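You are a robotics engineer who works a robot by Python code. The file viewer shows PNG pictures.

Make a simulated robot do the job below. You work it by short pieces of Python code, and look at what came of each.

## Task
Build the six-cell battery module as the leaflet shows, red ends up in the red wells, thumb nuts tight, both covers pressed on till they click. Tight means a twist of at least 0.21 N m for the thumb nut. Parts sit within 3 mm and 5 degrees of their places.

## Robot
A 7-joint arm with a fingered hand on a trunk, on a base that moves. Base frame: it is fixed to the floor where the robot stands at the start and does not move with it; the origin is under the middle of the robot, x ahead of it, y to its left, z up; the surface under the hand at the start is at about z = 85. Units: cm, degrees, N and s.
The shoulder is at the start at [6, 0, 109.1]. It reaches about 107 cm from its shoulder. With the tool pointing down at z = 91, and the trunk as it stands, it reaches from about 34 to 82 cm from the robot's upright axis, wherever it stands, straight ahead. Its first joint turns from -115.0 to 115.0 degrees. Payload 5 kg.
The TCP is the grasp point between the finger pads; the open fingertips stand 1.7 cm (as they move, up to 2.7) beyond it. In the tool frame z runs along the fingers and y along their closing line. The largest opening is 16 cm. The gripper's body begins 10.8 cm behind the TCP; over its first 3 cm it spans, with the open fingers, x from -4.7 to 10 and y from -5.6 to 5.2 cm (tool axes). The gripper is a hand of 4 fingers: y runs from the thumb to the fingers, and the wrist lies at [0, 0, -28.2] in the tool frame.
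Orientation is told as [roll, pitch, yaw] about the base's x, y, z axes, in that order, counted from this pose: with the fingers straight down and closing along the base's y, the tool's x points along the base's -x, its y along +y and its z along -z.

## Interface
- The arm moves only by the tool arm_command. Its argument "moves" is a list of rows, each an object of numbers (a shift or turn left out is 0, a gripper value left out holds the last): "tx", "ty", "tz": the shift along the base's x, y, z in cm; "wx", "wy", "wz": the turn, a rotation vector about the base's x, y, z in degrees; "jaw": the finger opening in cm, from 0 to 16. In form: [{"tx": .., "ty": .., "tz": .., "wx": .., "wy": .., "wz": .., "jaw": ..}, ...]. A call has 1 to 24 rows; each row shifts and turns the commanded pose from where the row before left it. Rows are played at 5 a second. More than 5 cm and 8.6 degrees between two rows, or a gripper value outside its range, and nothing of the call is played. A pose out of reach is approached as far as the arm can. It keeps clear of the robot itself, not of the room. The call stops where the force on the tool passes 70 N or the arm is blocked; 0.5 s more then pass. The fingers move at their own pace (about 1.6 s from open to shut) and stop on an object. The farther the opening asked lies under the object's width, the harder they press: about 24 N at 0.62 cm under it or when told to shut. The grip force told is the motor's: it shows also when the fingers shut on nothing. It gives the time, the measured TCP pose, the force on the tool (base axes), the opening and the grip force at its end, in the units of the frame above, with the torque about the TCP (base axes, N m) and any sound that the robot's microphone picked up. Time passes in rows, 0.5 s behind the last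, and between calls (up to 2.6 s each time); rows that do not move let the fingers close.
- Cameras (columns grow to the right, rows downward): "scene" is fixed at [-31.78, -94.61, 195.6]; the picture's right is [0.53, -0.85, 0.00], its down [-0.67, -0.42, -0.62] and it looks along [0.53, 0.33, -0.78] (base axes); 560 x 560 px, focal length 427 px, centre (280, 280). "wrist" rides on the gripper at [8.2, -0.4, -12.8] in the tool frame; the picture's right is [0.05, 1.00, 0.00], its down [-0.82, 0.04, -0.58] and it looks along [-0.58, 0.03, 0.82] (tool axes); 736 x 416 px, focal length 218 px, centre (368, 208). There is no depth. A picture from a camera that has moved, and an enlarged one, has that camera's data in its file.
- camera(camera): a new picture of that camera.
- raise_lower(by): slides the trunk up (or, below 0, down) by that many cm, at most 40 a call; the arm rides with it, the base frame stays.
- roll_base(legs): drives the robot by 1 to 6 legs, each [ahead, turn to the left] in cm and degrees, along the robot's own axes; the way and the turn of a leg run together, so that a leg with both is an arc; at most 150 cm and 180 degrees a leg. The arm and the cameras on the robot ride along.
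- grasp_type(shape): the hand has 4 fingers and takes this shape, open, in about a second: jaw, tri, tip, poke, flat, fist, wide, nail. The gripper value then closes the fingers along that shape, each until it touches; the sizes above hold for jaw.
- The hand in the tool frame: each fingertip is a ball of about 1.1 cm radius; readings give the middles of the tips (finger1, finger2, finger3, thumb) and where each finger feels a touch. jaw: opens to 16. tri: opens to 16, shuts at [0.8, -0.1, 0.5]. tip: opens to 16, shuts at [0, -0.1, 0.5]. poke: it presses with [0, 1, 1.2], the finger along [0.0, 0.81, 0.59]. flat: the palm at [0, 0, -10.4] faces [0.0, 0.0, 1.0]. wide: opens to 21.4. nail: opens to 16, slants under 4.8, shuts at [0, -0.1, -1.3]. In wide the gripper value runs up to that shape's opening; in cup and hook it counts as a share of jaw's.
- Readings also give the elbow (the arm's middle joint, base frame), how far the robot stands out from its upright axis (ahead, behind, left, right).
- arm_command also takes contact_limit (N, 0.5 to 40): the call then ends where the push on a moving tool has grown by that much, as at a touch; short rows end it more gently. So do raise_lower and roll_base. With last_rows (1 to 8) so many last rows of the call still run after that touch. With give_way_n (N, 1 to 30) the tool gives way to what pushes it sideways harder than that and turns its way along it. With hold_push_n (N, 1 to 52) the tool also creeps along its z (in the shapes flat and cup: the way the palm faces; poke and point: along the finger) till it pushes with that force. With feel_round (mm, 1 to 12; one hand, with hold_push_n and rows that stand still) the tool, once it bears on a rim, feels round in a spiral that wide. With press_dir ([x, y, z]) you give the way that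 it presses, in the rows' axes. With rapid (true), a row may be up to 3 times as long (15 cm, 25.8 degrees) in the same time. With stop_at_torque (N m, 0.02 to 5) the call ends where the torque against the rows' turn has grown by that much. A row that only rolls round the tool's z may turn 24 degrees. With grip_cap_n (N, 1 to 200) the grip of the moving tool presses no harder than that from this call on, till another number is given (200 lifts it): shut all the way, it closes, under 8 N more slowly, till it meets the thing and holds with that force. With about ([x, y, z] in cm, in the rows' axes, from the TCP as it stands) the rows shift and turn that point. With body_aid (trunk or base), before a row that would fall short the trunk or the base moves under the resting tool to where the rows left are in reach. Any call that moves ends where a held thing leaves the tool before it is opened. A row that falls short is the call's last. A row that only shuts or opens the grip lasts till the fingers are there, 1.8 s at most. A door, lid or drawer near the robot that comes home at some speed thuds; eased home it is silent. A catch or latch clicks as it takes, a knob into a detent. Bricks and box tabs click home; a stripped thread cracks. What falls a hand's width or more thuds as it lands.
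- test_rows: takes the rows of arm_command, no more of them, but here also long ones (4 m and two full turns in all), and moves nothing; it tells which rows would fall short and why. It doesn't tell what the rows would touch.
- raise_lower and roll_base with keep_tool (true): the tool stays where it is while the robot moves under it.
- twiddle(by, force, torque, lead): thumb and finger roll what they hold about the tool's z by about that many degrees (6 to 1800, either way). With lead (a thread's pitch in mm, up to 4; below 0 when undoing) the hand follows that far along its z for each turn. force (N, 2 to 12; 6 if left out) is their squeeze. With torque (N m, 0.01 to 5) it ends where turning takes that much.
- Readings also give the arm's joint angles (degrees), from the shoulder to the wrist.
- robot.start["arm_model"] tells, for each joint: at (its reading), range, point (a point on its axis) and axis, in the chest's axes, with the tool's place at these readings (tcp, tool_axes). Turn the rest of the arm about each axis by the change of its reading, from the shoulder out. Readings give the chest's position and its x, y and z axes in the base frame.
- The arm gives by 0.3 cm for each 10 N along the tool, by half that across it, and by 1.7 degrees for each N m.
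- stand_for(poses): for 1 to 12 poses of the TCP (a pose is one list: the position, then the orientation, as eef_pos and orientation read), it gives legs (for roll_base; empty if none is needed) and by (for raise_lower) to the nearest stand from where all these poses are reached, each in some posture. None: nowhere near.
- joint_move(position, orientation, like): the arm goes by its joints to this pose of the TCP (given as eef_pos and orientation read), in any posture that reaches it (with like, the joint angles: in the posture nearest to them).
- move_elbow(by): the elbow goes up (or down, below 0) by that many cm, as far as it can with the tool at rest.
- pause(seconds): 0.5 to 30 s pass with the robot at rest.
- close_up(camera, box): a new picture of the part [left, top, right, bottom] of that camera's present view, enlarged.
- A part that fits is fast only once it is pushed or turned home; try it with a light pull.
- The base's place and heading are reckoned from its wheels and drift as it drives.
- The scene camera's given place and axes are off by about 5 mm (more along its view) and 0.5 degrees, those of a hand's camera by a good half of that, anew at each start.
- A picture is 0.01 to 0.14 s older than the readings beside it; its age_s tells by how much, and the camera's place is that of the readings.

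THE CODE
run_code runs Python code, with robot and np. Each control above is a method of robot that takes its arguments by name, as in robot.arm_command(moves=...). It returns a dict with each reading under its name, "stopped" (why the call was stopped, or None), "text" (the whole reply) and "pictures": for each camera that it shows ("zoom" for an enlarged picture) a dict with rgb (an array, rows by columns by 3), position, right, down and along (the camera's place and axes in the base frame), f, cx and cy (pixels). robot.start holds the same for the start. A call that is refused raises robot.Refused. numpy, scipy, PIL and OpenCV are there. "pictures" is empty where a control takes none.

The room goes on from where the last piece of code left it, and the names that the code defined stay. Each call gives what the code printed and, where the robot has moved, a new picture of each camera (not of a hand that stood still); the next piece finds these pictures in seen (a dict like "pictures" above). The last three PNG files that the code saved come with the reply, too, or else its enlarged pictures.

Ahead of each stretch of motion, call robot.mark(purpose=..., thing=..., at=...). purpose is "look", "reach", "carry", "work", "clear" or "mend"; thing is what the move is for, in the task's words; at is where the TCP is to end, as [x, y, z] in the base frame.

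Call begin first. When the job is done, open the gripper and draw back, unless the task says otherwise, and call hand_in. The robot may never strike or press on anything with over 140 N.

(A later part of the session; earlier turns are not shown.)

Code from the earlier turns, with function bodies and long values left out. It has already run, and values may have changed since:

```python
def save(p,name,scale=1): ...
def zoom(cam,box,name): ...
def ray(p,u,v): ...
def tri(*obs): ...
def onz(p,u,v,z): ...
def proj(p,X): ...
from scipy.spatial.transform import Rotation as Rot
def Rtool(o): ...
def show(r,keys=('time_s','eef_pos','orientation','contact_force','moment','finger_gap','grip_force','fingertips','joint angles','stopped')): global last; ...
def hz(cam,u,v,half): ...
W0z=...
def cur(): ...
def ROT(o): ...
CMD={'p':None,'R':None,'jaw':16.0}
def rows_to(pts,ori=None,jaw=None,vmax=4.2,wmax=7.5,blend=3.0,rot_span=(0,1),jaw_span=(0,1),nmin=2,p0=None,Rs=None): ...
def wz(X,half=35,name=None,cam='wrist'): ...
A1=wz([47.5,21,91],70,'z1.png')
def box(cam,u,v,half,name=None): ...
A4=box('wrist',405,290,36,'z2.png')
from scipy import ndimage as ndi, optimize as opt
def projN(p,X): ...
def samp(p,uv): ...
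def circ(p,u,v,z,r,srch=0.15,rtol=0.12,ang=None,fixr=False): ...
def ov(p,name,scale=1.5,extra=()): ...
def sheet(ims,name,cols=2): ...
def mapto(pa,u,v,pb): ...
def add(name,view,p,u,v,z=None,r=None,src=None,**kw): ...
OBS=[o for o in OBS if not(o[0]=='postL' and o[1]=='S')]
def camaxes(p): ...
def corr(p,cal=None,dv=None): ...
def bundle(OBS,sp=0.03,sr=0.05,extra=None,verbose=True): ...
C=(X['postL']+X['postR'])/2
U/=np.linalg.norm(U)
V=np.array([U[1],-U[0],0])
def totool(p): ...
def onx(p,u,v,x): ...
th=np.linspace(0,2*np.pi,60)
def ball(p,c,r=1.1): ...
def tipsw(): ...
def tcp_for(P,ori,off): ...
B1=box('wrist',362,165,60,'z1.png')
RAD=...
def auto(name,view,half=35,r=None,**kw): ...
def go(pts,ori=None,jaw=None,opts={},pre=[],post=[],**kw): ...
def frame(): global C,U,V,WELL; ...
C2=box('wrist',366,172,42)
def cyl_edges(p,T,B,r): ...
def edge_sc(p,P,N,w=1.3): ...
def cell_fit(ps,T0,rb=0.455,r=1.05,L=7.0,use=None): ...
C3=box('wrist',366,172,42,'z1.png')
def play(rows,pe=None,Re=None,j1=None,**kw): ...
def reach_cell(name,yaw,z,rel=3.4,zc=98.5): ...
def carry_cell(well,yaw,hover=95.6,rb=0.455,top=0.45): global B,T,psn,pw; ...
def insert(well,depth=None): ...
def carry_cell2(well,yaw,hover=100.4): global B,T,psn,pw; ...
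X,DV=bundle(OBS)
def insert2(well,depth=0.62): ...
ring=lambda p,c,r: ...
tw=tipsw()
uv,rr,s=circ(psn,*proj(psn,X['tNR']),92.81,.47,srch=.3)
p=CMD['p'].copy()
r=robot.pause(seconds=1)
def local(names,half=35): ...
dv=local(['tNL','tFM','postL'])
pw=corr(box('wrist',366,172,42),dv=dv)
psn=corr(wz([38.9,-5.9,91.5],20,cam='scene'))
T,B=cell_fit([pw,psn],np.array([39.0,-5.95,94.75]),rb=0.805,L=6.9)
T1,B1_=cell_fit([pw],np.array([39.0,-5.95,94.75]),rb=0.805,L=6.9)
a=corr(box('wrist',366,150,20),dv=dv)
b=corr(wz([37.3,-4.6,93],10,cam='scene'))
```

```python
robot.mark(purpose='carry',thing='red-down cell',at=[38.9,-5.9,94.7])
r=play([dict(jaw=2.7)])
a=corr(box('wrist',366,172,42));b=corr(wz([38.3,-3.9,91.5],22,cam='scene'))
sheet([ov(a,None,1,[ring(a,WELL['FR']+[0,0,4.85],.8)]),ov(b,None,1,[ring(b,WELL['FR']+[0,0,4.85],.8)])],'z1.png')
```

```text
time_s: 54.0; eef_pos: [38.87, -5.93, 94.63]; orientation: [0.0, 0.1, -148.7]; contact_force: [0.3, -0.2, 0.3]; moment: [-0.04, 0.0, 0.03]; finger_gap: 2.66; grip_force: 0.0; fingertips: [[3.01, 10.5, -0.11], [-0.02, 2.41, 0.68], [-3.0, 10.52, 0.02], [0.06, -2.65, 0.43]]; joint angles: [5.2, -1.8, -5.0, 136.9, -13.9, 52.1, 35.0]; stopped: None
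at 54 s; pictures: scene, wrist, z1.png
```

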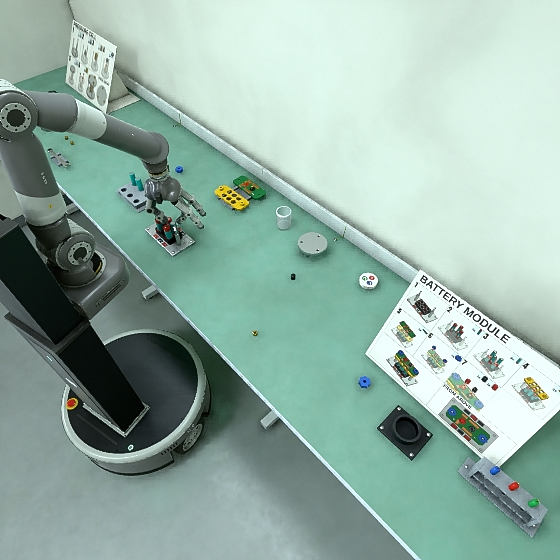

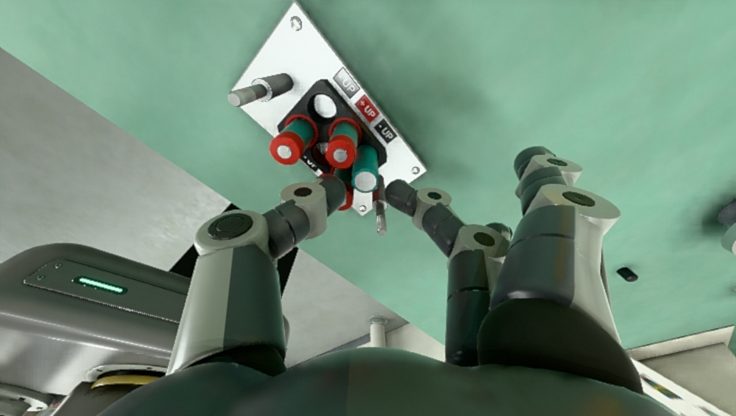

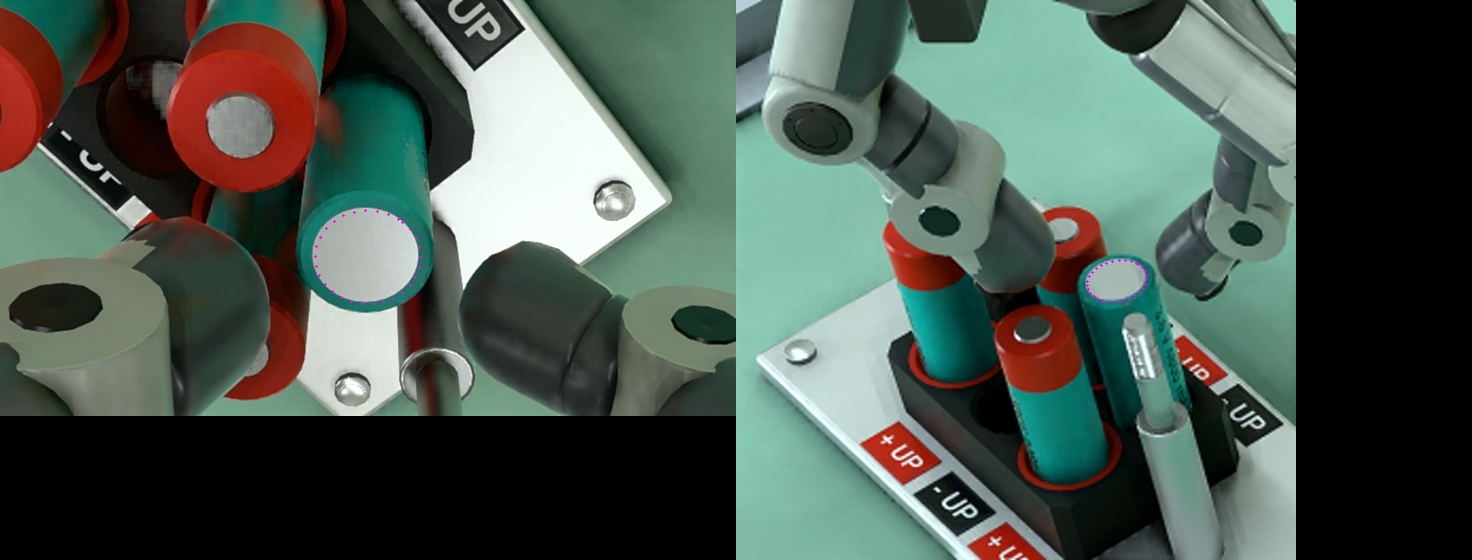

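```python
def reach_cell(name,yaw,z,rel=None,zc=98.5,z0=99.5):
    tg=tcp_for([*X[name][:2],z],yaw,[0,-0.15,0]);p=CMD['p'].copy()
    if rel: 
        robot.mark(purpose='clear',thing='cell',at=[float(p[0]),float(p[1]),zc]);play([dict(jaw=rel)])
    robot.mark(purpose='reach',thing='red-down cell',at=[float(v) for v in tg])
    rows,pe,Re,j1=rows_to([[p[0],p[1],z0],[tg[0],tg[1],zc],tg],ori=yaw,jaw=3.5,blend=[3,3.5],vmax=3.6,wmax=8.2,rot_span=(.12,.82),jaw_span=(.15,.4))
    t=robot.test_rows(moves=rows[:24])['text'];print(len(rows),t.split('\n')[0]);assert 'every row' in t
    r=play(rows);print('err',np.array(r['eef_pos'])-pe)
    return tg
tg=reach_cell('cFL',-240,92.42)
D1=corr(box('wrist',366,172,42));uv,rr,s=circ(D1,*proj(D1,X['cFL']),92.49,.805,srch=.3);P=onz(D1,*uv,92.49)
print('cell in tool frame',Rtool(last['orientation']).T@(P-last['eef_pos']),P-X['cFL']);ov(D1,'z1.png',1)
```

```text
19 every row is in reach
time_s: 58.3; eef_pos: [51.32, 26.21, 92.26]; orientation: [0.1, 0.0, 120.2]; contact_force: [0.0, 0.0, 0.4]; moment: [-0.02, 0.03, -0.02]; finger_gap: 3.43; grip_force: 0.0; fingertips: [[2.99, 12.35, -1.51], [0.11, 2.86, 0.61], [-3.01, 12.38, -1.51], [0.0, -3.04, 0.45]]; joint angles: [-22.6, 24.9, 9.2, 105.2, -20.9, 58.8, 168.3]; stopped: None
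err [-0.15  0.01 -0.16]
cell in tool frame [ 0.14 -0.55 -0.23] [0.26 0.09 0.  ]
at 58 s; pictures: scene, wrist, z1.png
```

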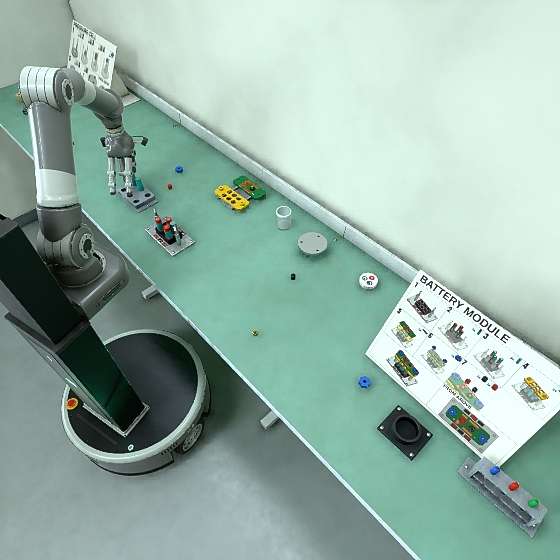

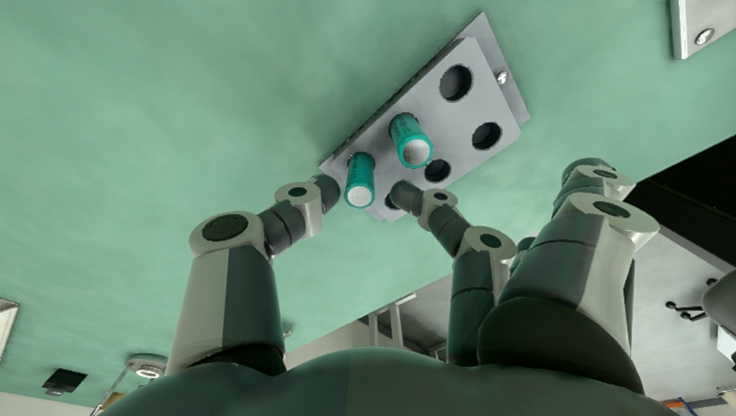

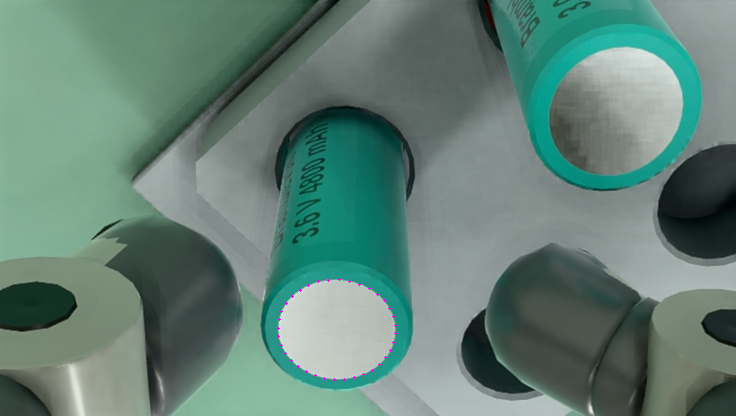

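```python
dv=local(['cFL','cFM'])
b=corr(wz(X['cFL']+[-1,-2,0],22,cam='scene'));tw=tipsw();print(tw)
ov(b,'z1.png',1.6,[ring(b,X['cFL'],.8),ring(b,X['cFM'],.8)]+[ball(b,t,1.1) for t in tw])
f=robot.camera(camera='wrist')['pictures']['wrist'];f.update(cam='wrist',tcp=np.array(last['eef_pos']),ori=last['orientation'])
print(totool(f)['position'],totool(f)['along'],totool(f)['right'])
for p_ in (A1,B1,C2,D1 if False else C3): print(totool(p_)['position'],totool(p_)['along'],totool(p_)['right'])
z=corr(box('wrist',700,36,36));ov(z,'z2.png',1,[projN(z,np.array([X['scrNL'],C+U*8.1+V*3.9-[0,0,2.0]]))]);print((X['scrNL']-C)@U,(X['scrNL']-C)@V)
```

```text
cFL [0.26 0.09 0.  ] 0.8 11.1
cFM [0.27 0.1  0.  ] 0.798 10.2
camera shift [-0.25 -0.11  0.04]
[[42.15 17.41 93.79]
 [48.9  24.68 91.65]
 [39.11 22.59 93.79]
 [53.95 27.74 91.8 ]]
[  8.13  -0.47 -12.7 ] [-0.58  0.03  0.82] [ 0.05  1.   -0.  ]
[  8.19  -0.38 -12.82] [-0.58  0.03  0.82] [0.05 1.   0.  ]
[  8.25  -0.45 -12.79] [-0.58  0.03  0.82] [ 0.05  1.   -0.  ]
[  8.05  -0.47 -12.74] [-0.58  0.03  0.82] [ 0.05  1.   -0.  ]
[  8.01  -0.47 -12.7 ] [-0.58  0.03  0.81] [ 0.05  1.   -0.  ]
8.031838725227841 -3.832477593917579
at 58 s; pictures: z1.png, z2.png
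```

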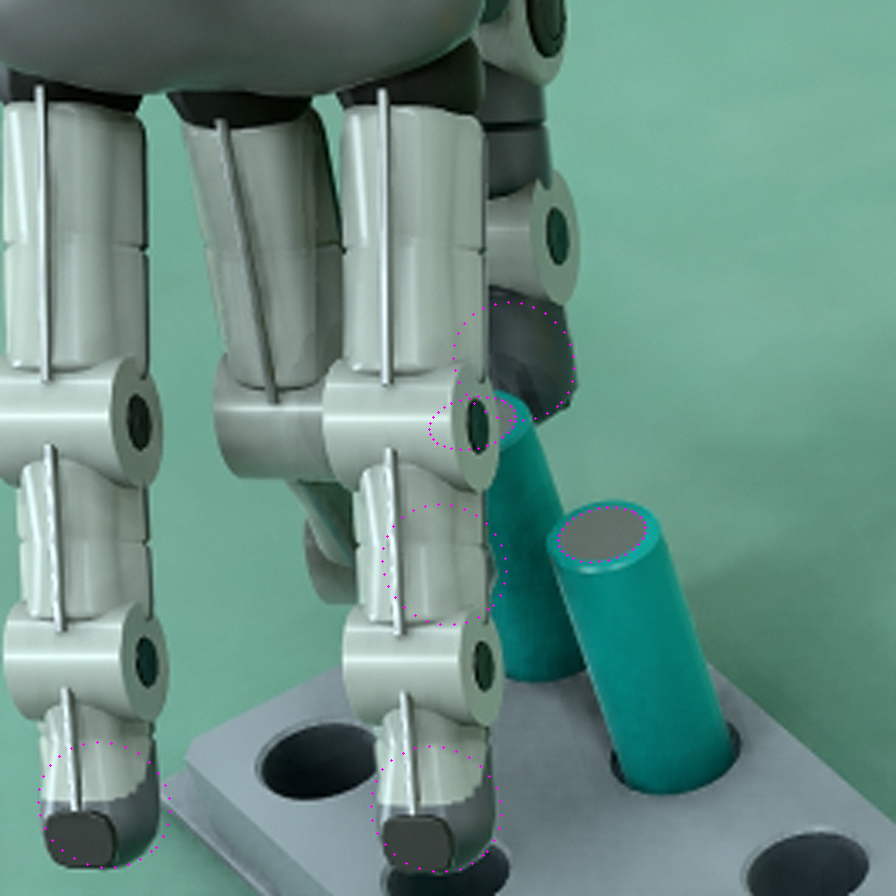

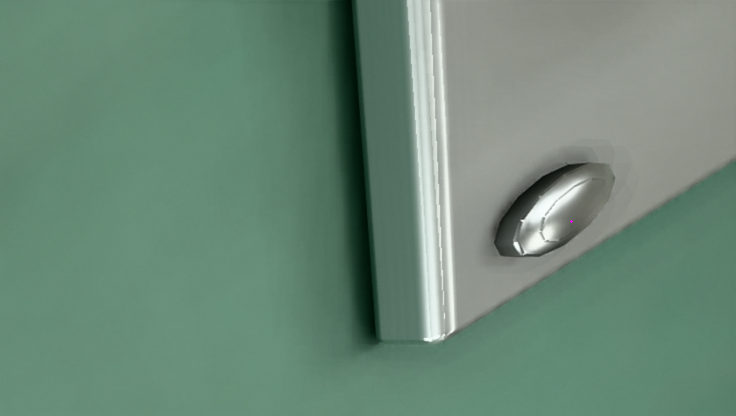

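```python
x_t,y_t,z_t=Rtool(last['orientation']).T
d=x_t*0.15-y_t*0.38+np.array([0,0,0.12]);print(d)
def carry_cell2(well,yaw,hover=100.4,d=np.zeros(3),bias=np.zeros(3)):
    global T,B,pw,psn
    pre=[dict(tx=float(d[0]),ty=float(d[1]),tz=float(d[2]))] if np.linalg.norm(d)>0.08 else []
    r=play(pre+[dict(jaw=0)],grip_cap_n=10)
    assert 1.2<r['finger_gap']<2.3
    w=WELL[well];tg=tcp_for([w[0],w[1],hover],yaw,[0,-0.15,0])+bias;p=CMD['p'].copy()
    robot.mark(purpose='carry',thing='red-down cell',at=[float(tg[0]),float(tg[1]),94.2])
    r=go([[p[0],p[1],103.6],[tg[0],tg[1],103.6],tg],ori=yaw,blend=[6,3],vmax=3.6,rot_span=(.2,.9))
def fit_held(well,names):
    global T,B,pw,psn,dv
    w=WELL[well];dv=local(names)
    pw=corr(box('wrist',366,172,42),dv=dv);psn=corr(wz([w[0],w[1],94],30,cam='scene'))
    T,B=cell_fit([pw],np.array(last['eef_pos'])+dv[:3]+Rtool(last['orientation'])@[0,-.15,-.1],rb=0.805,L=6.9)
    print('well',w,'offset',B-w,'top in tool',Rtool(last['orientation']).T@(T-last['eef_pos']-dv[:3]))
    e,_=cyl_edges(psn,T,B,1.05)
    sheet([ov(pw,None,1,[ring(pw,w,1.2)]),ov(psn,None,1,[projN(psn,P) for P,N in e])],'z1.png')
X['tFR']=WELL['FR']+[0,0,4.85];RAD['tFR']=.8
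carry_cell2('FL',-240,d=d,bias=np.array([.15,.05,0]))
fit_held('FL',['tFM','tFR','tNR','postR'])
```

```text
[0.4  0.06 0.12]
time_s: 59.9; eef_pos: [51.75, 26.27, 92.41]; orientation: [0.0, 0.0, 120.2]; contact_force: [-1.0, -0.4, 0.0]; moment: [0.0, -0.02, 0.01]; finger_gap: 1.75; grip_force: 10.0; fingertips: [[2.95, 11.34, -0.7], [0.02, 1.81, 0.55], [-3.05, 11.41, -0.6], [0.02, -2.12, 0.4]]; joint angles: [-22.5, 25.2, 9.1, 104.6, -21.0, 59.1, 168.0]; stopped: None
  >> touch: [-, [-0.06, 1.04, 0.66], -, [-0.08, -1.11, 0.39]]
time_s: 63.2; eef_pos: [40.16, -0.64, 100.09]; orientation: [0.0, 0.0, 120.2]; contact_force: [-0.1, 0.5, -0.8]; moment: [0.01, 0.0, 0.01]; finger_gap: 1.68; grip_force: 9.7; fingertips: [[2.99, 9.48, 0.49], [0.02, 1.81, 0.55], [-2.92, 9.61, 0.45], [0.02, -2.12, 0.4]]; joint angles: [-4.8, -6.0, -5.7, 131.6, -18.1, 63.7, 132.2]; stopped: None
  >> touch: [-, [-0.06, 1.07, 0.6], -, [-0.12, -1.13, 0.39]]
   err [-0.16  0.08 -0.31] [-0.   0.   0.2]
tFM [0.25 0.16 0.  ] 0.459 7.5
tFR [0.23 0.17 0.  ] 0.804 11.8
tNR [0.26 0.17 0.  ] 0.457 10.3
postR [-0.07  0.09  0.  ] 0.304 8.9
camera shift [-0.3  -0.12 -0.4 ]
cell top [40.03 -0.75 99.99] bottom [40.19 -0.65 93.09] score 35.913818359375
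well [40.3  -0.69 87.97] offset [-0.11  0.04  5.12] top in tool [ 0.08 -0.16 -0.3 ]
at 63 s; pictures: scene, wrist, z1.png
```

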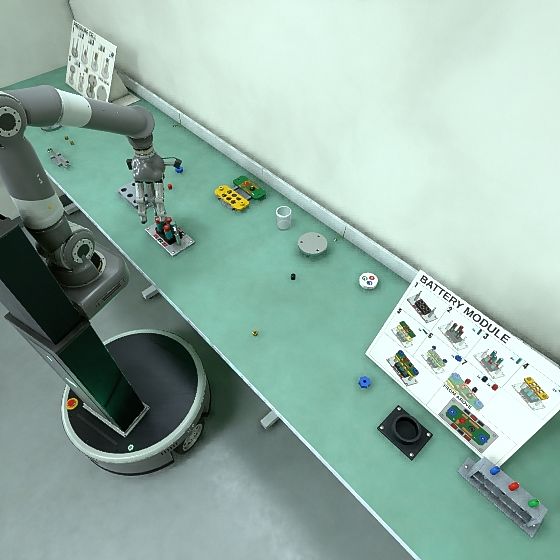

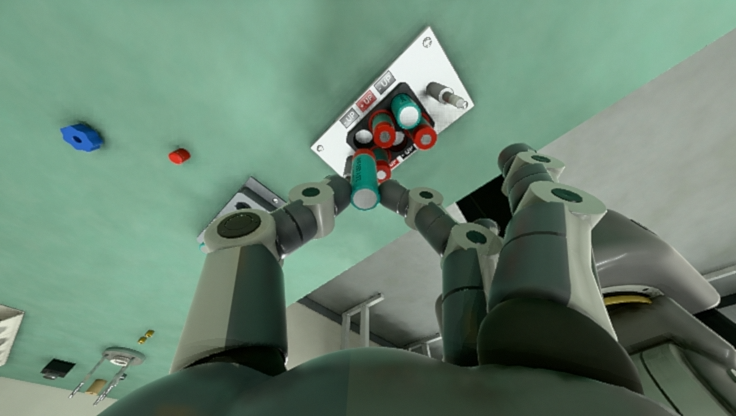

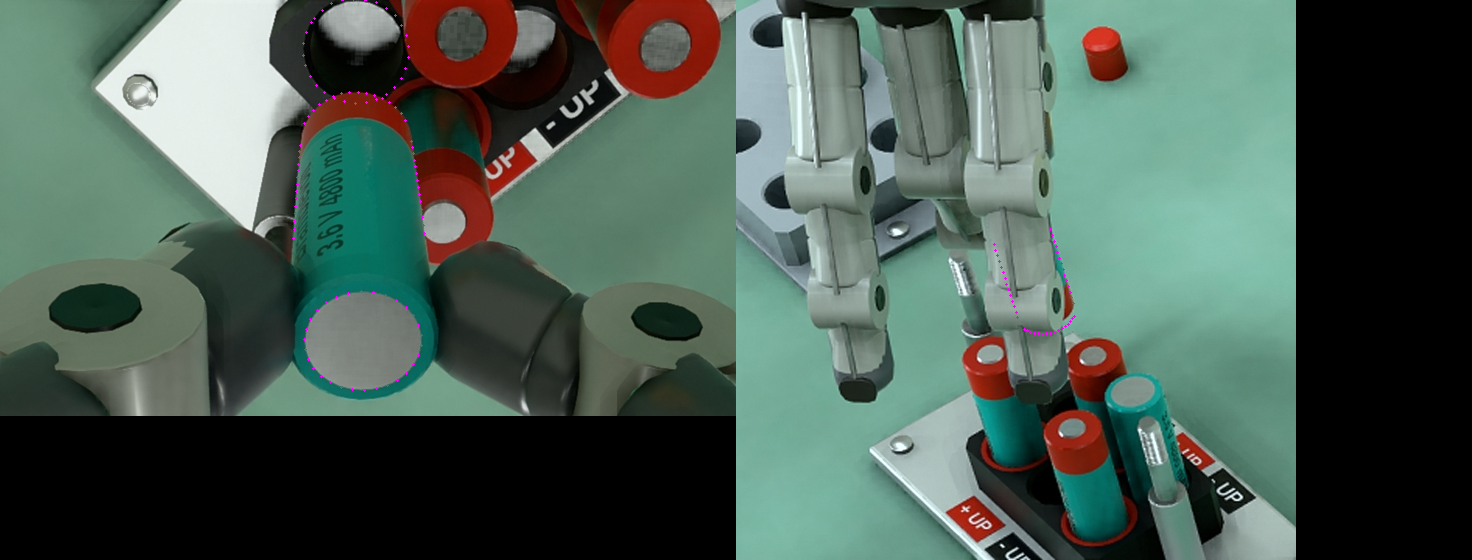

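```python
def local(names,half=35,dv0=np.zeros(6),sheetname=None,sr=0.15,view=None):
    full=robot.camera(camera='wrist')['pictures']['wrist'];full['cam']='wrist';ob=[];ims=[]
    for n in names:
        z0=box('wrist',*proj(corr(full,dv=dv0),X[n]),half);z=corr(z0,dv=dv0);uv,rr,s=circ(z,*proj(z,X[n]),X[n][2],RAD[n],srch=.25,rtol=.06)
        ob.append((n,z0,uv));ims.append(ov(z,None,.6))
        if view: OBS.append((n,view,z0,float(uv[0]),float(uv[1])))
    def res(dv): return np.r_[np.ravel([(proj(corr(z,dv=dv),X[n])-uv)/1.5 for n,z,uv in ob]),dv[:3]/.25,dv[3:]/sr]
    o=opt.least_squares(res,dv0,loss='soft_l1');rr=res(o.x)[:2*len(ob)].reshape(-1,2)*1.5
    print('hand shift',o.x,{n:round(float(np.linalg.norm(e)),1) for (n,_,_),e in zip(ob,rr)})
    if sheetname: sheet(ims,sheetname,3)
    return o.x
RAD['redc']=.74
dv=local(['tFM','tFR','tNR','tNL','postR','nutL'],dv0=np.array([-.25,-.16,0,0,0,0]),sheetname='z2.png')
pw=corr(box('wrist',366,165,48),dv=dv);w=WELL['FL']
T,B=cell_fit([pw],np.array(last['eef_pos'])+dv[:3]+Rtool(last['orientation'])@[0,-.15,-.1],rb=0.805,L=6.9)
print('offset',B-w,T-w);ov(pw,'z1.png',1.5,[ring(pw,w,1.2)])
```

```text
hand shift [-0.19 -0.19  0.1  -0.03  0.05 -0.05] {'tFM': 1.0, 'tFR': 0.8, 'tNR': 0.6, 'tNL': 0.3, 'postR': 1.2, 'nutL': 0.4}
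cell top [ 40.15  -0.83 100.51] bottom [40.29 -0.73 93.61] score 36.87884521484375
offset [-0.   -0.04  5.65] [-0.15 -0.14 12.55]
at 63 s; pictures: z2.png, z1.png
```

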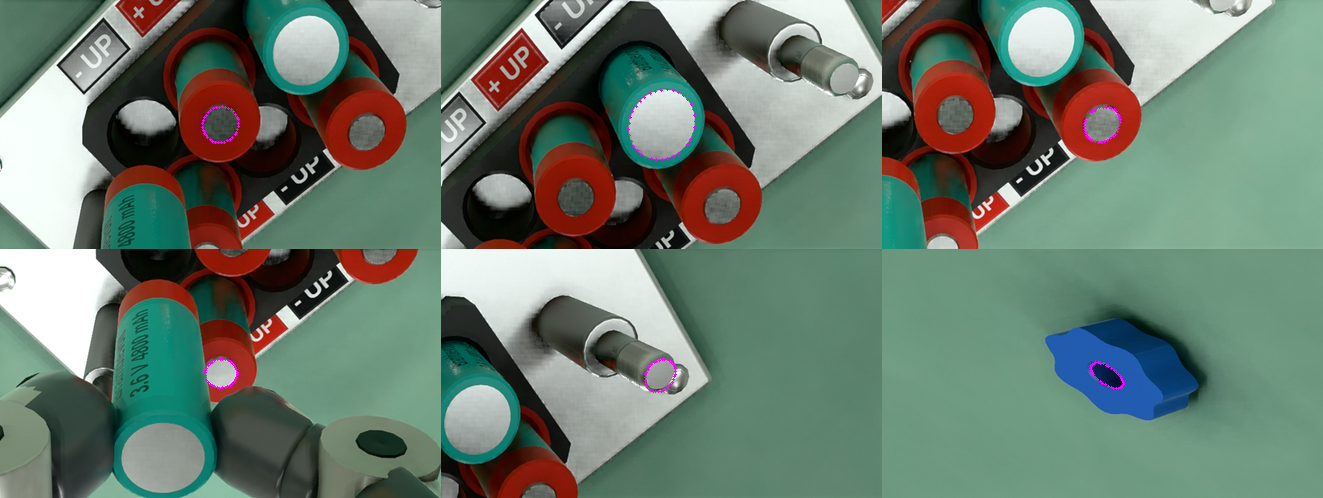

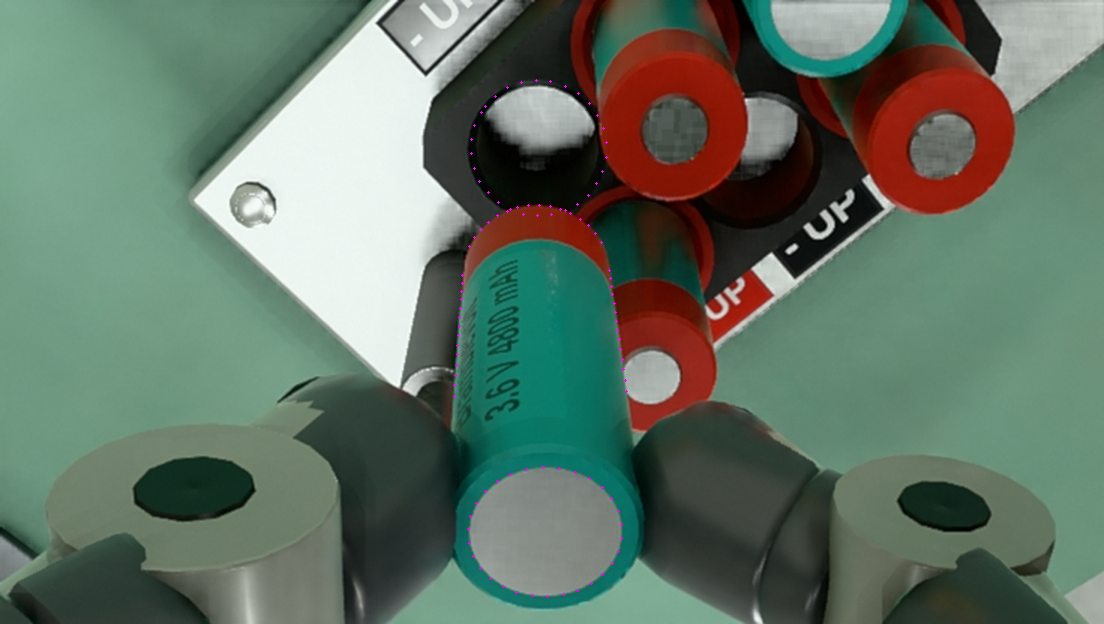

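```python
p=CMD['p'].copy();z0=last['eef_pos'][2];d=np.array([0.0,0.06,0])
r=go([p+d+[0,0,-1],p+d+[0,0,-6.25]],vmax=0.5,blend=0.5,opts=dict(contact_limit=3.5))
dv=local(['tFM','tFR','tNR','postR'],dv0=dv)
pw=corr(box('wrist',366,165,48),dv=dv)
T,B=cell_fit([pw],np.array(last['eef_pos'])+dv[:3]+Rtool(last['orientation'])@[0,-.15,-.1],rb=0.805,L=6.9)
print('offset',B-w,T-w);ov(pw,'z1.png',1.5,[ring(pw,w,1.2)])
```

```text
time_s: 66.5; eef_pos: [40.2, -0.69, 93.97]; orientation: [0.0, 0.0, 120.2]; contact_force: [0.0, 0.0, -0.6]; moment: [-0.01, 0.0, 0.01]; finger_gap: 1.68; grip_force: 10.1; fingertips: [[2.99, 9.48, 0.49], [0.02, 1.81, 0.55], [-2.92, 9.61, 0.45], [0.02, -2.12, 0.4]]; joint angles: [-4.5, 0.3, -5.8, 135.8, -13.5, 51.1, 135.2]; stopped: None
  >> touch: [-, [-0.04, 0.98, 0.59], -, [-0.04, -1.15, 0.36]]
   err [-0.12 -0.03 -0.18] [-0.   0.   0.2]
hand shift [-0.14 -0.17  0.06  0.    0.01  0.07] {'tFM': 1.5, 'tFR': 1.1, 'tNR': 0.4, 'postR': 0.1}
cell top [40.41 -1.28 95.13] bottom [40.25 -0.59 88.23] score 31.139184951782227
offset [-0.05  0.11  0.26] [ 0.11 -0.59  7.16]
at 67 s; pictures: scene, wrist, z1.png
```

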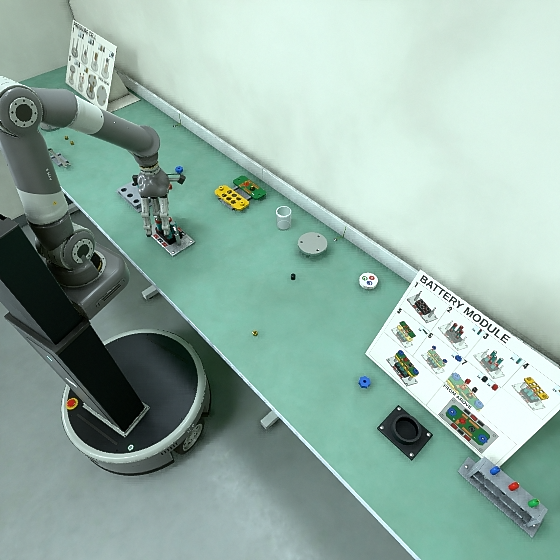

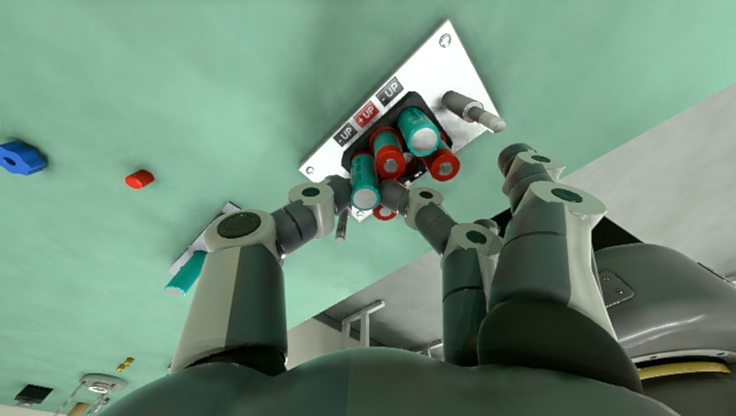

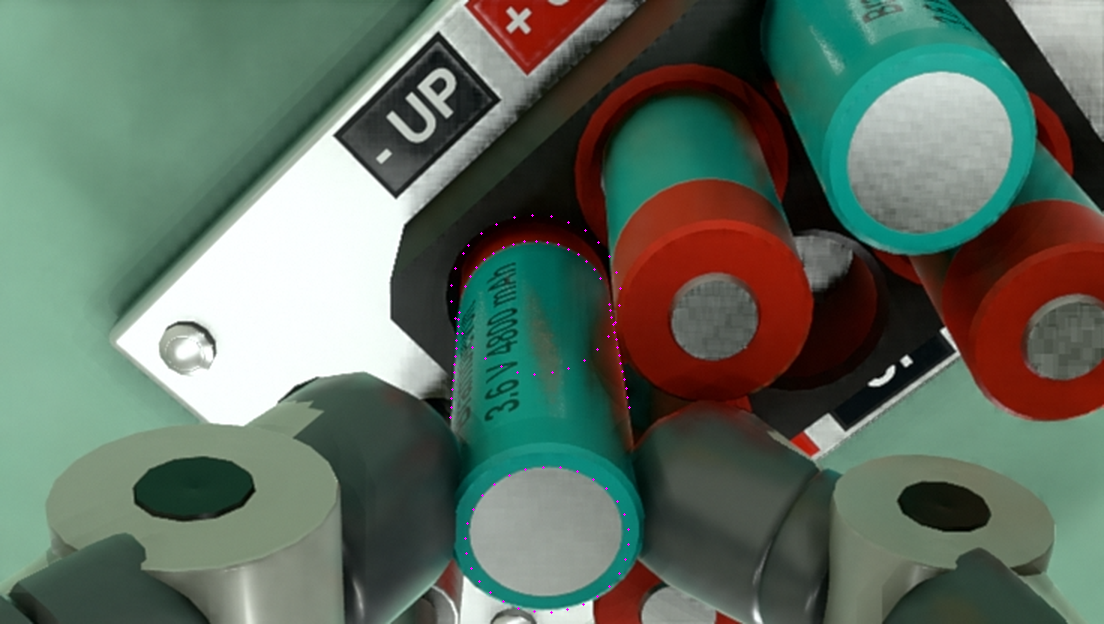

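```python
r=play([dict(jaw=2.7)])
a=corr(box('wrist',366,172,42),dv=dv);uv,rr,s=circ(a,*proj(a,WELL['FL']+[0,0,4.85]),92.82,.8,srch=.3);P=onz(a,*uv,92.82);print(P-WELL['FL'],rr,s)
ov(a,'z2.png',1)
def cell_in_tool(name,r=.805):
    z0=box('wrist',366,172,42);D1=corr(z0);uv,rr,s=circ(D1,*proj(D1,X[name]),X[name][2],r,srch=.35);P=onz(D1,*uv,X[name][2])
    A=camaxes(z0);Rt=A@np.linalg.inv(ANOM);tcp=np.array(z0['position'])-Rt@PNOM
    q=Rt.T@(P-tcp);print('in tool frame',q,'seen minus map',P-X[name],rr);ov(D1,'z1.png',1);return q,Rt
tt=[totool(p_) for p_ in (A1,B1,C2,C3,W0z['base'],f)]
PNOM=np.mean([t['position'] for t in tt],0);ANOM=Rot.from_matrix([camaxes(t) for t in tt]).mean().as_matrix();print(PNOM,ANOM)
if np.linalg.norm((P-WELL['FL'])[:2])<.25 and abs(rr-.8)<.03:
    tg=reach_cell('cFM',-165,92.45);q,Rt=cell_in_tool('cFM')
```

```text
time_s: 67.8; eef_pos: [40.21, -0.68, 93.98]; orientation: [0.0, 0.0, 120.2]; contact_force: [0.6, -0.9, 0.6]; moment: [0.0, 0.05, 0.01]; finger_gap: 2.69; grip_force: 0.0; fingertips: [[3.03, 11.53, -0.7], [0.08, 2.38, 0.72], [-3.02, 11.64, -0.81], [0.07, -2.56, 0.32]]; joint angles: [-4.5, 0.3, -5.8, 135.8, -13.6, 51.1, 135.2]; stopped: None
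[0.01 0.06 4.85] 0.8094610675367062 10.548444747924805
[  8.14  -0.46 -12.76] [[ 0.05 -0.82 -0.58]
 [ 1.    0.04  0.03]
 [-0.   -0.58  0.82]]
16 every row is in reach
time_s: 71.4; eef_pos: [50.4, 21.64, 92.53]; orientation: [0.2, -0.2, -164.9]; contact_force: [0.3, -0.5, -0.1]; moment: [0.02, 0.0, -0.01]; finger_gap: 3.51; grip_force: 0.1; fingertips: [[3.0, 12.31, -1.29], [-0.01, 2.68, 0.58], [-2.96, 12.35, -1.49], [0.07, -3.0, 0.35]]; joint angles: [-18.4, 21.1, 9.0, 110.8, -19.6, 56.8, 89.6]; stopped: None
err [-0.08 -0.03  0.08]
in tool frame [ 0.23 -0.34 -0.03] seen minus map [0.11 0.07 0.  ] 0.8035326970099215
at 71 s; pictures: scene, wrist, z2.png, z1.png
```

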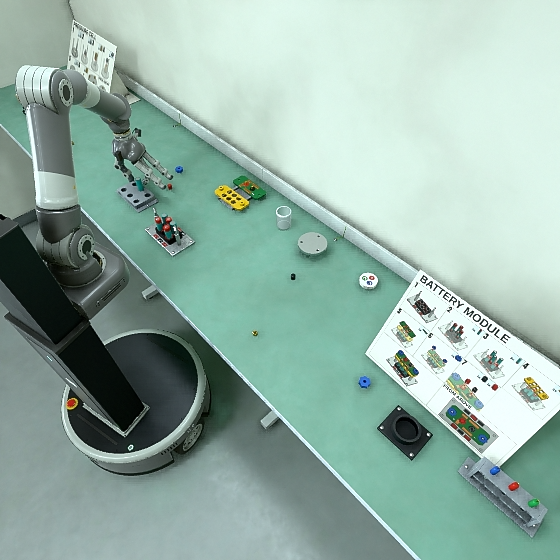

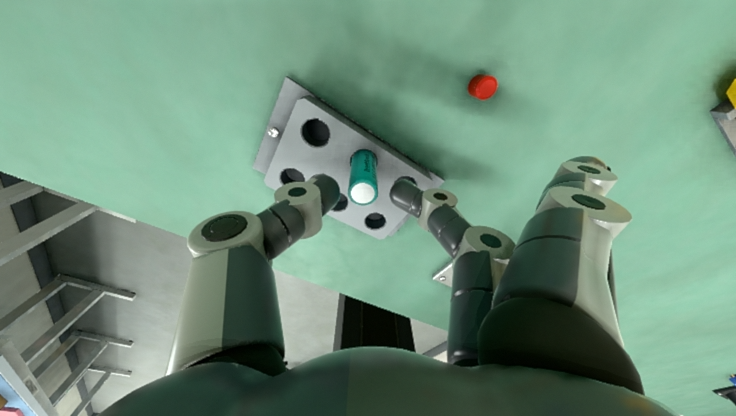

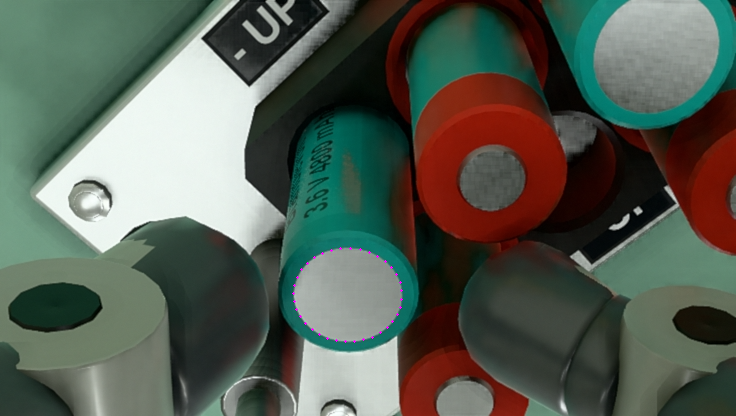

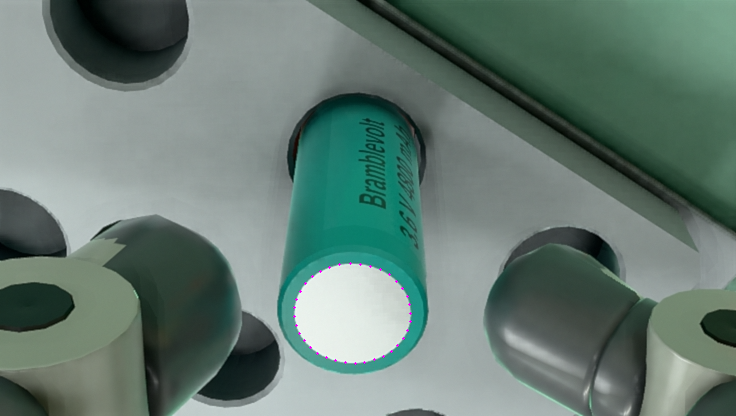

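```python
d=Rt@np.array([0.13,-0.19,0]);print(d)
X['tFL']=WELL['FL']+[0.01,0.04,4.85];RAD['tFL']=.8
carry_cell2('NM',-146,d=d,bias=np.array([.05,.08,0]))
w=WELL['NM']
dv=local(['tFM','tFR','tFL','tNL','postL'],sheetname='z2.png')
pw=corr(box('wrist',366,165,48),dv=dv)
T,B=cell_fit([pw],np.array(last['eef_pos'])+dv[:3]+Rtool(last['orientation'])@[0,-.15,-.1],rb=0.805,L=6.9)
print('offset',B-w,T-w);ov(pw,'z1.png',1.5,[ring(pw,w,1.2)])
```

```text
[ 0.08  0.22 -0.  ]
time_s: 73.1; eef_pos: [50.47, 21.8, 92.46]; orientation: [0.2, -0.1, -165.0]; contact_force: [-0.2, 0.4, 0.4]; moment: [-0.02, -0.02, -0.02]; finger_gap: 1.67; grip_force: 9.8; fingertips: [[2.97, 11.23, -0.4], [-0.02, 1.62, 0.64], [-3.04, 11.47, -0.75], [0.08, -2.06, 0.36]]; joint angles: [-18.6, 21.3, 9.0, 110.5, -19.7, 56.8, 89.8]; stopped: None
  >> touch: [-, [-0.03, 0.9, 0.64], -, [0.11, -1.08, 0.45]]
time_s: 76.3; eef_pos: [37.2, -2.72, 100.17]; orientation: [0.0, -0.2, -145.7]; contact_force: [0.3, 0.6, -0.1]; moment: [-0.01, 0.0, 0.02]; finger_gap: 1.63; grip_force: 10.0; fingertips: [[3.01, 9.48, 0.53], [-0.02, 1.62, 0.64], [-3.03, 9.42, 0.47], [0.08, -2.06, 0.36]]; joint angles: [-1.9, -10.4, -6.3, 135.7, -19.0, 64.1, 35.1]; stopped: None
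  >> touch: [-, [-0.03, 1.05, 0.65], -, [0.13, -1.08, 0.45]]
   err [ 0.06 -0.05 -0.23] [-0.11  0.17  0.3 ]
hand shift [-0.02 -0.16  0.01 -0.02  0.01  0.03] {'tFM': 0.6, 'tFR': 0.8, 'tFL': 0.3, 'tNL': 0.2, 'postL': 0.1}
cell top [ 37.09  -2.79 100.21] bottom [37.07 -2.78 93.31] score 38.51643371582031
offset [ 0.06 -0.15  5.34] [ 0.08 -0.16 12.24]
at 76 s; pictures: scene, wrist, z2.png, z1.png
```

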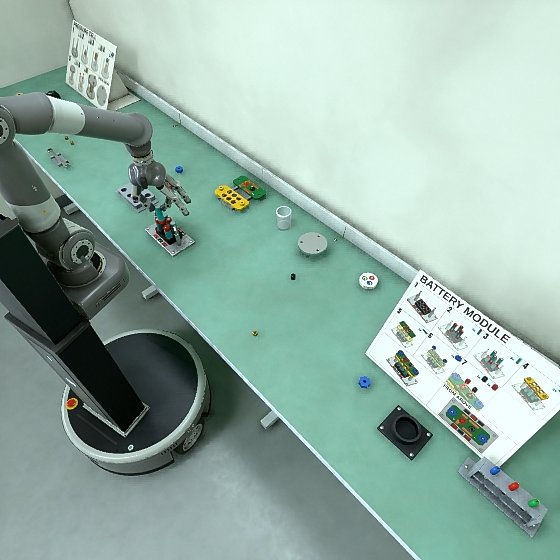

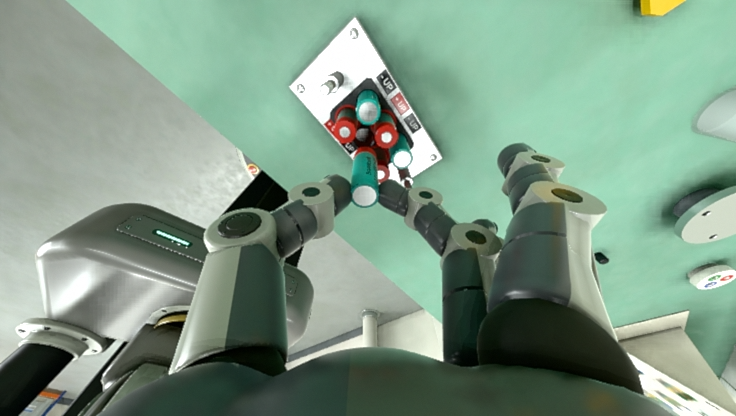

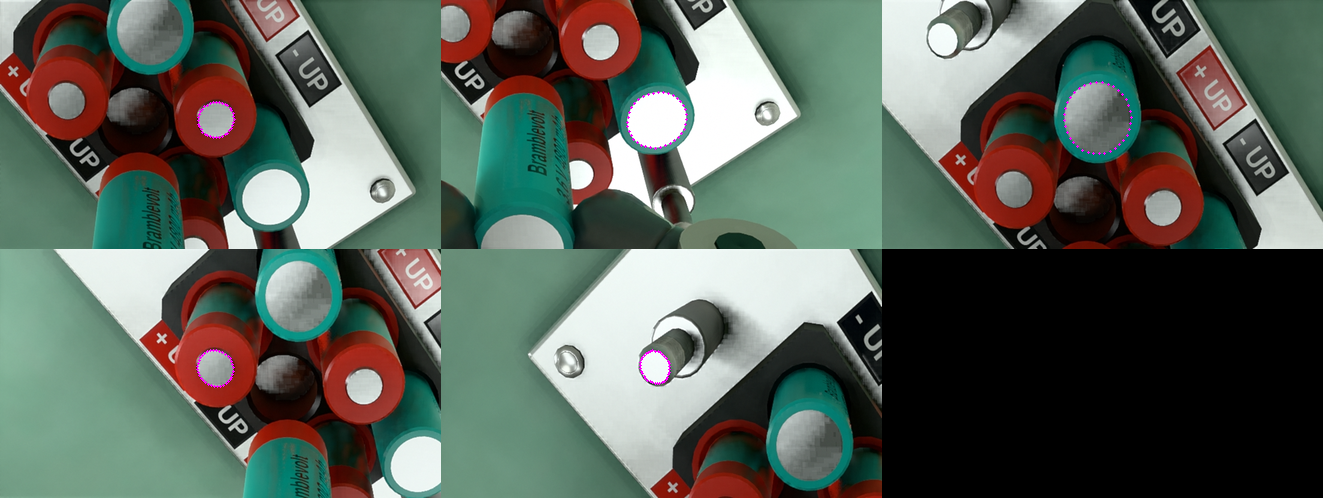

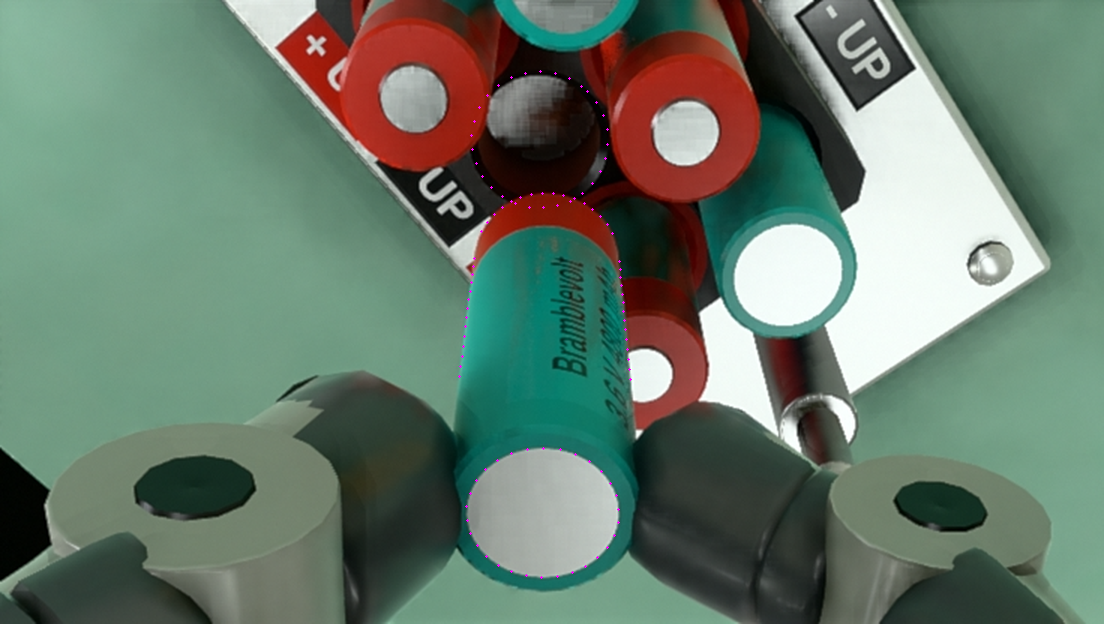

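```python
p=CMD['p'].copy();d=np.array([-0.06,0.13,0]);zt=last['eef_pos'][2]
r=go([p+d+[0,0,-.6],p+d+[0,0,-5.9]],vmax=0.5,blend=0.3,opts=dict(contact_limit=3.5))
print('bottom at',B[2]+r['eef_pos'][2]-zt)
dv=local(['tFM','tFL','tNL','postL'],dv0=dv)
pw=corr(box('wrist',366,165,48),dv=dv)
ov(pw,'z1.png',1.5,[ring(pw,w,1.2)])
```

```text
time_s: 79.6; eef_pos: [36.94, -2.56, 94.34]; orientation: [0.1, -0.2, -145.7]; contact_force: [-1.1, -1.2, -0.5]; moment: [-0.02, 0.01, 0.01]; finger_gap: 1.63; grip_force: 10.5; fingertips: [[3.01, 9.48, 0.53], [-0.02, 1.62, 0.64], [-3.03, 9.42, 0.47], [0.08, -2.06, 0.36]]; joint angles: [-1.9, -4.6, -6.2, 140.3, -14.7, 51.5, 38.8]; stopped: None
  >> touch: [-, [0.03, 0.97, 0.63], -, [0.13, -1.1, 0.34]]
   err [-0.14 -0.02 -0.16] [-0.2   0.11  0.3 ]
bottom at 87.47771294639408
hand shift [-0.02 -0.17 -0.06 -0.01  0.01 -0.01] {'tFM': 0.3, 'tFL': 0.3, 'tNL': 0.1, 'postL': 0.2}
at 80 s; pictures: scene, wrist, z1.png
```

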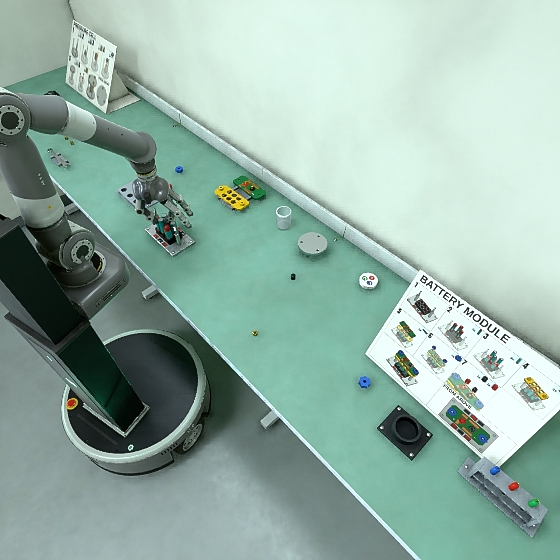

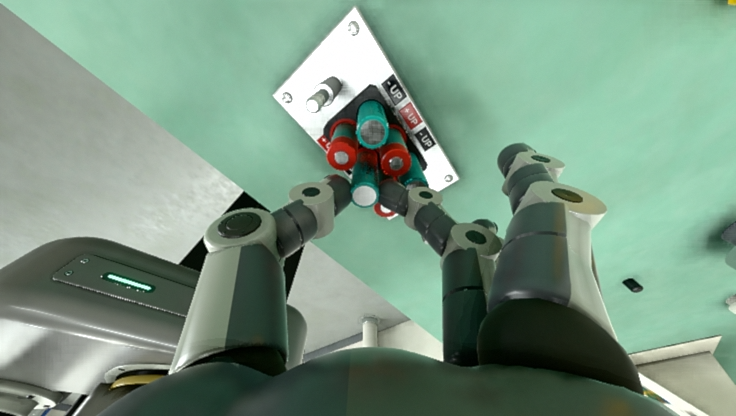

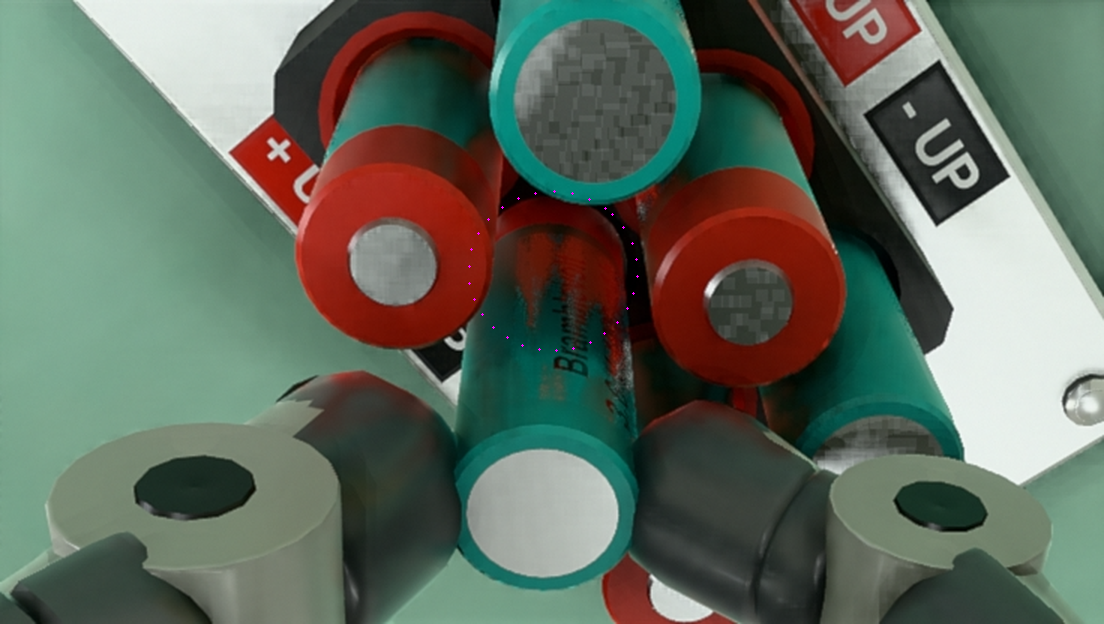

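```python
r=play([dict(jaw=2.45)])
a=corr(box('wrist',366,172,42),dv=dv);uv,rr,s=circ(a,*proj(a,WELL['NM']+[0,0,4.85]),92.82,.8,srch=.3);P=onz(a,*uv,92.82);print(P-WELL['NM'],rr,s)
X['tNM']=P.copy();RAD['tNM']=.8
ov(a,'z3.png',1)
Sp=box('scene',240,194,27);sp=corr(Sp);a4=corr(A4,dv=DV['A']);w0=corr(W0z['plates'],dv=DV['W0'])
def pframe(L,R):
    c=(X[L]+X[R])/2;u=X[L]-X[R];u[2]=0;u/=np.linalg.norm(u);return c,u,np.array([u[1],-u[0],0])
cy,uy,vy=pframe('yL','yR');cg,ug,vg=pframe('gL','gR')
print(cy,np.degrees(np.arctan2(uy[0],uy[1])),cg,np.degrees(np.arctan2(ug[0],ug[1])),(cg-cy)@uy,(cg-cy)@vy)
ov(sp,'z1.png',2);ov(a4,'z2.png',2)
```

```text
time_s: 81.1; eef_pos: [36.92, -2.56, 94.37]; orientation: [0.1, -0.2, -145.7]; contact_force: [0.1, 0.7, -0.1]; moment: [-0.01, 0.02, -0.04]; finger_gap: 2.27; grip_force: 0.0; fingertips: [[2.94, 12.09, -1.22], [-0.02, 2.3, 0.75], [-3.01, 12.27, -1.43], [0.07, -2.51, 0.37]]; joint angles: [-1.9, -4.6, -6.2, 140.3, -14.6, 51.6, 38.7]; stopped: None
[-0.    0.04  4.85] 0.8047409599841124 12.684979438781738
[ 65.6  -10.63  88.07] 13.610507193379135 [ 74.33 -12.9   86.81] 15.587784578982616 -0.15830172326596517 9.022501720943424
at 81 s; pictures: scene, wrist, z3.png, z1.png, z2.png
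```

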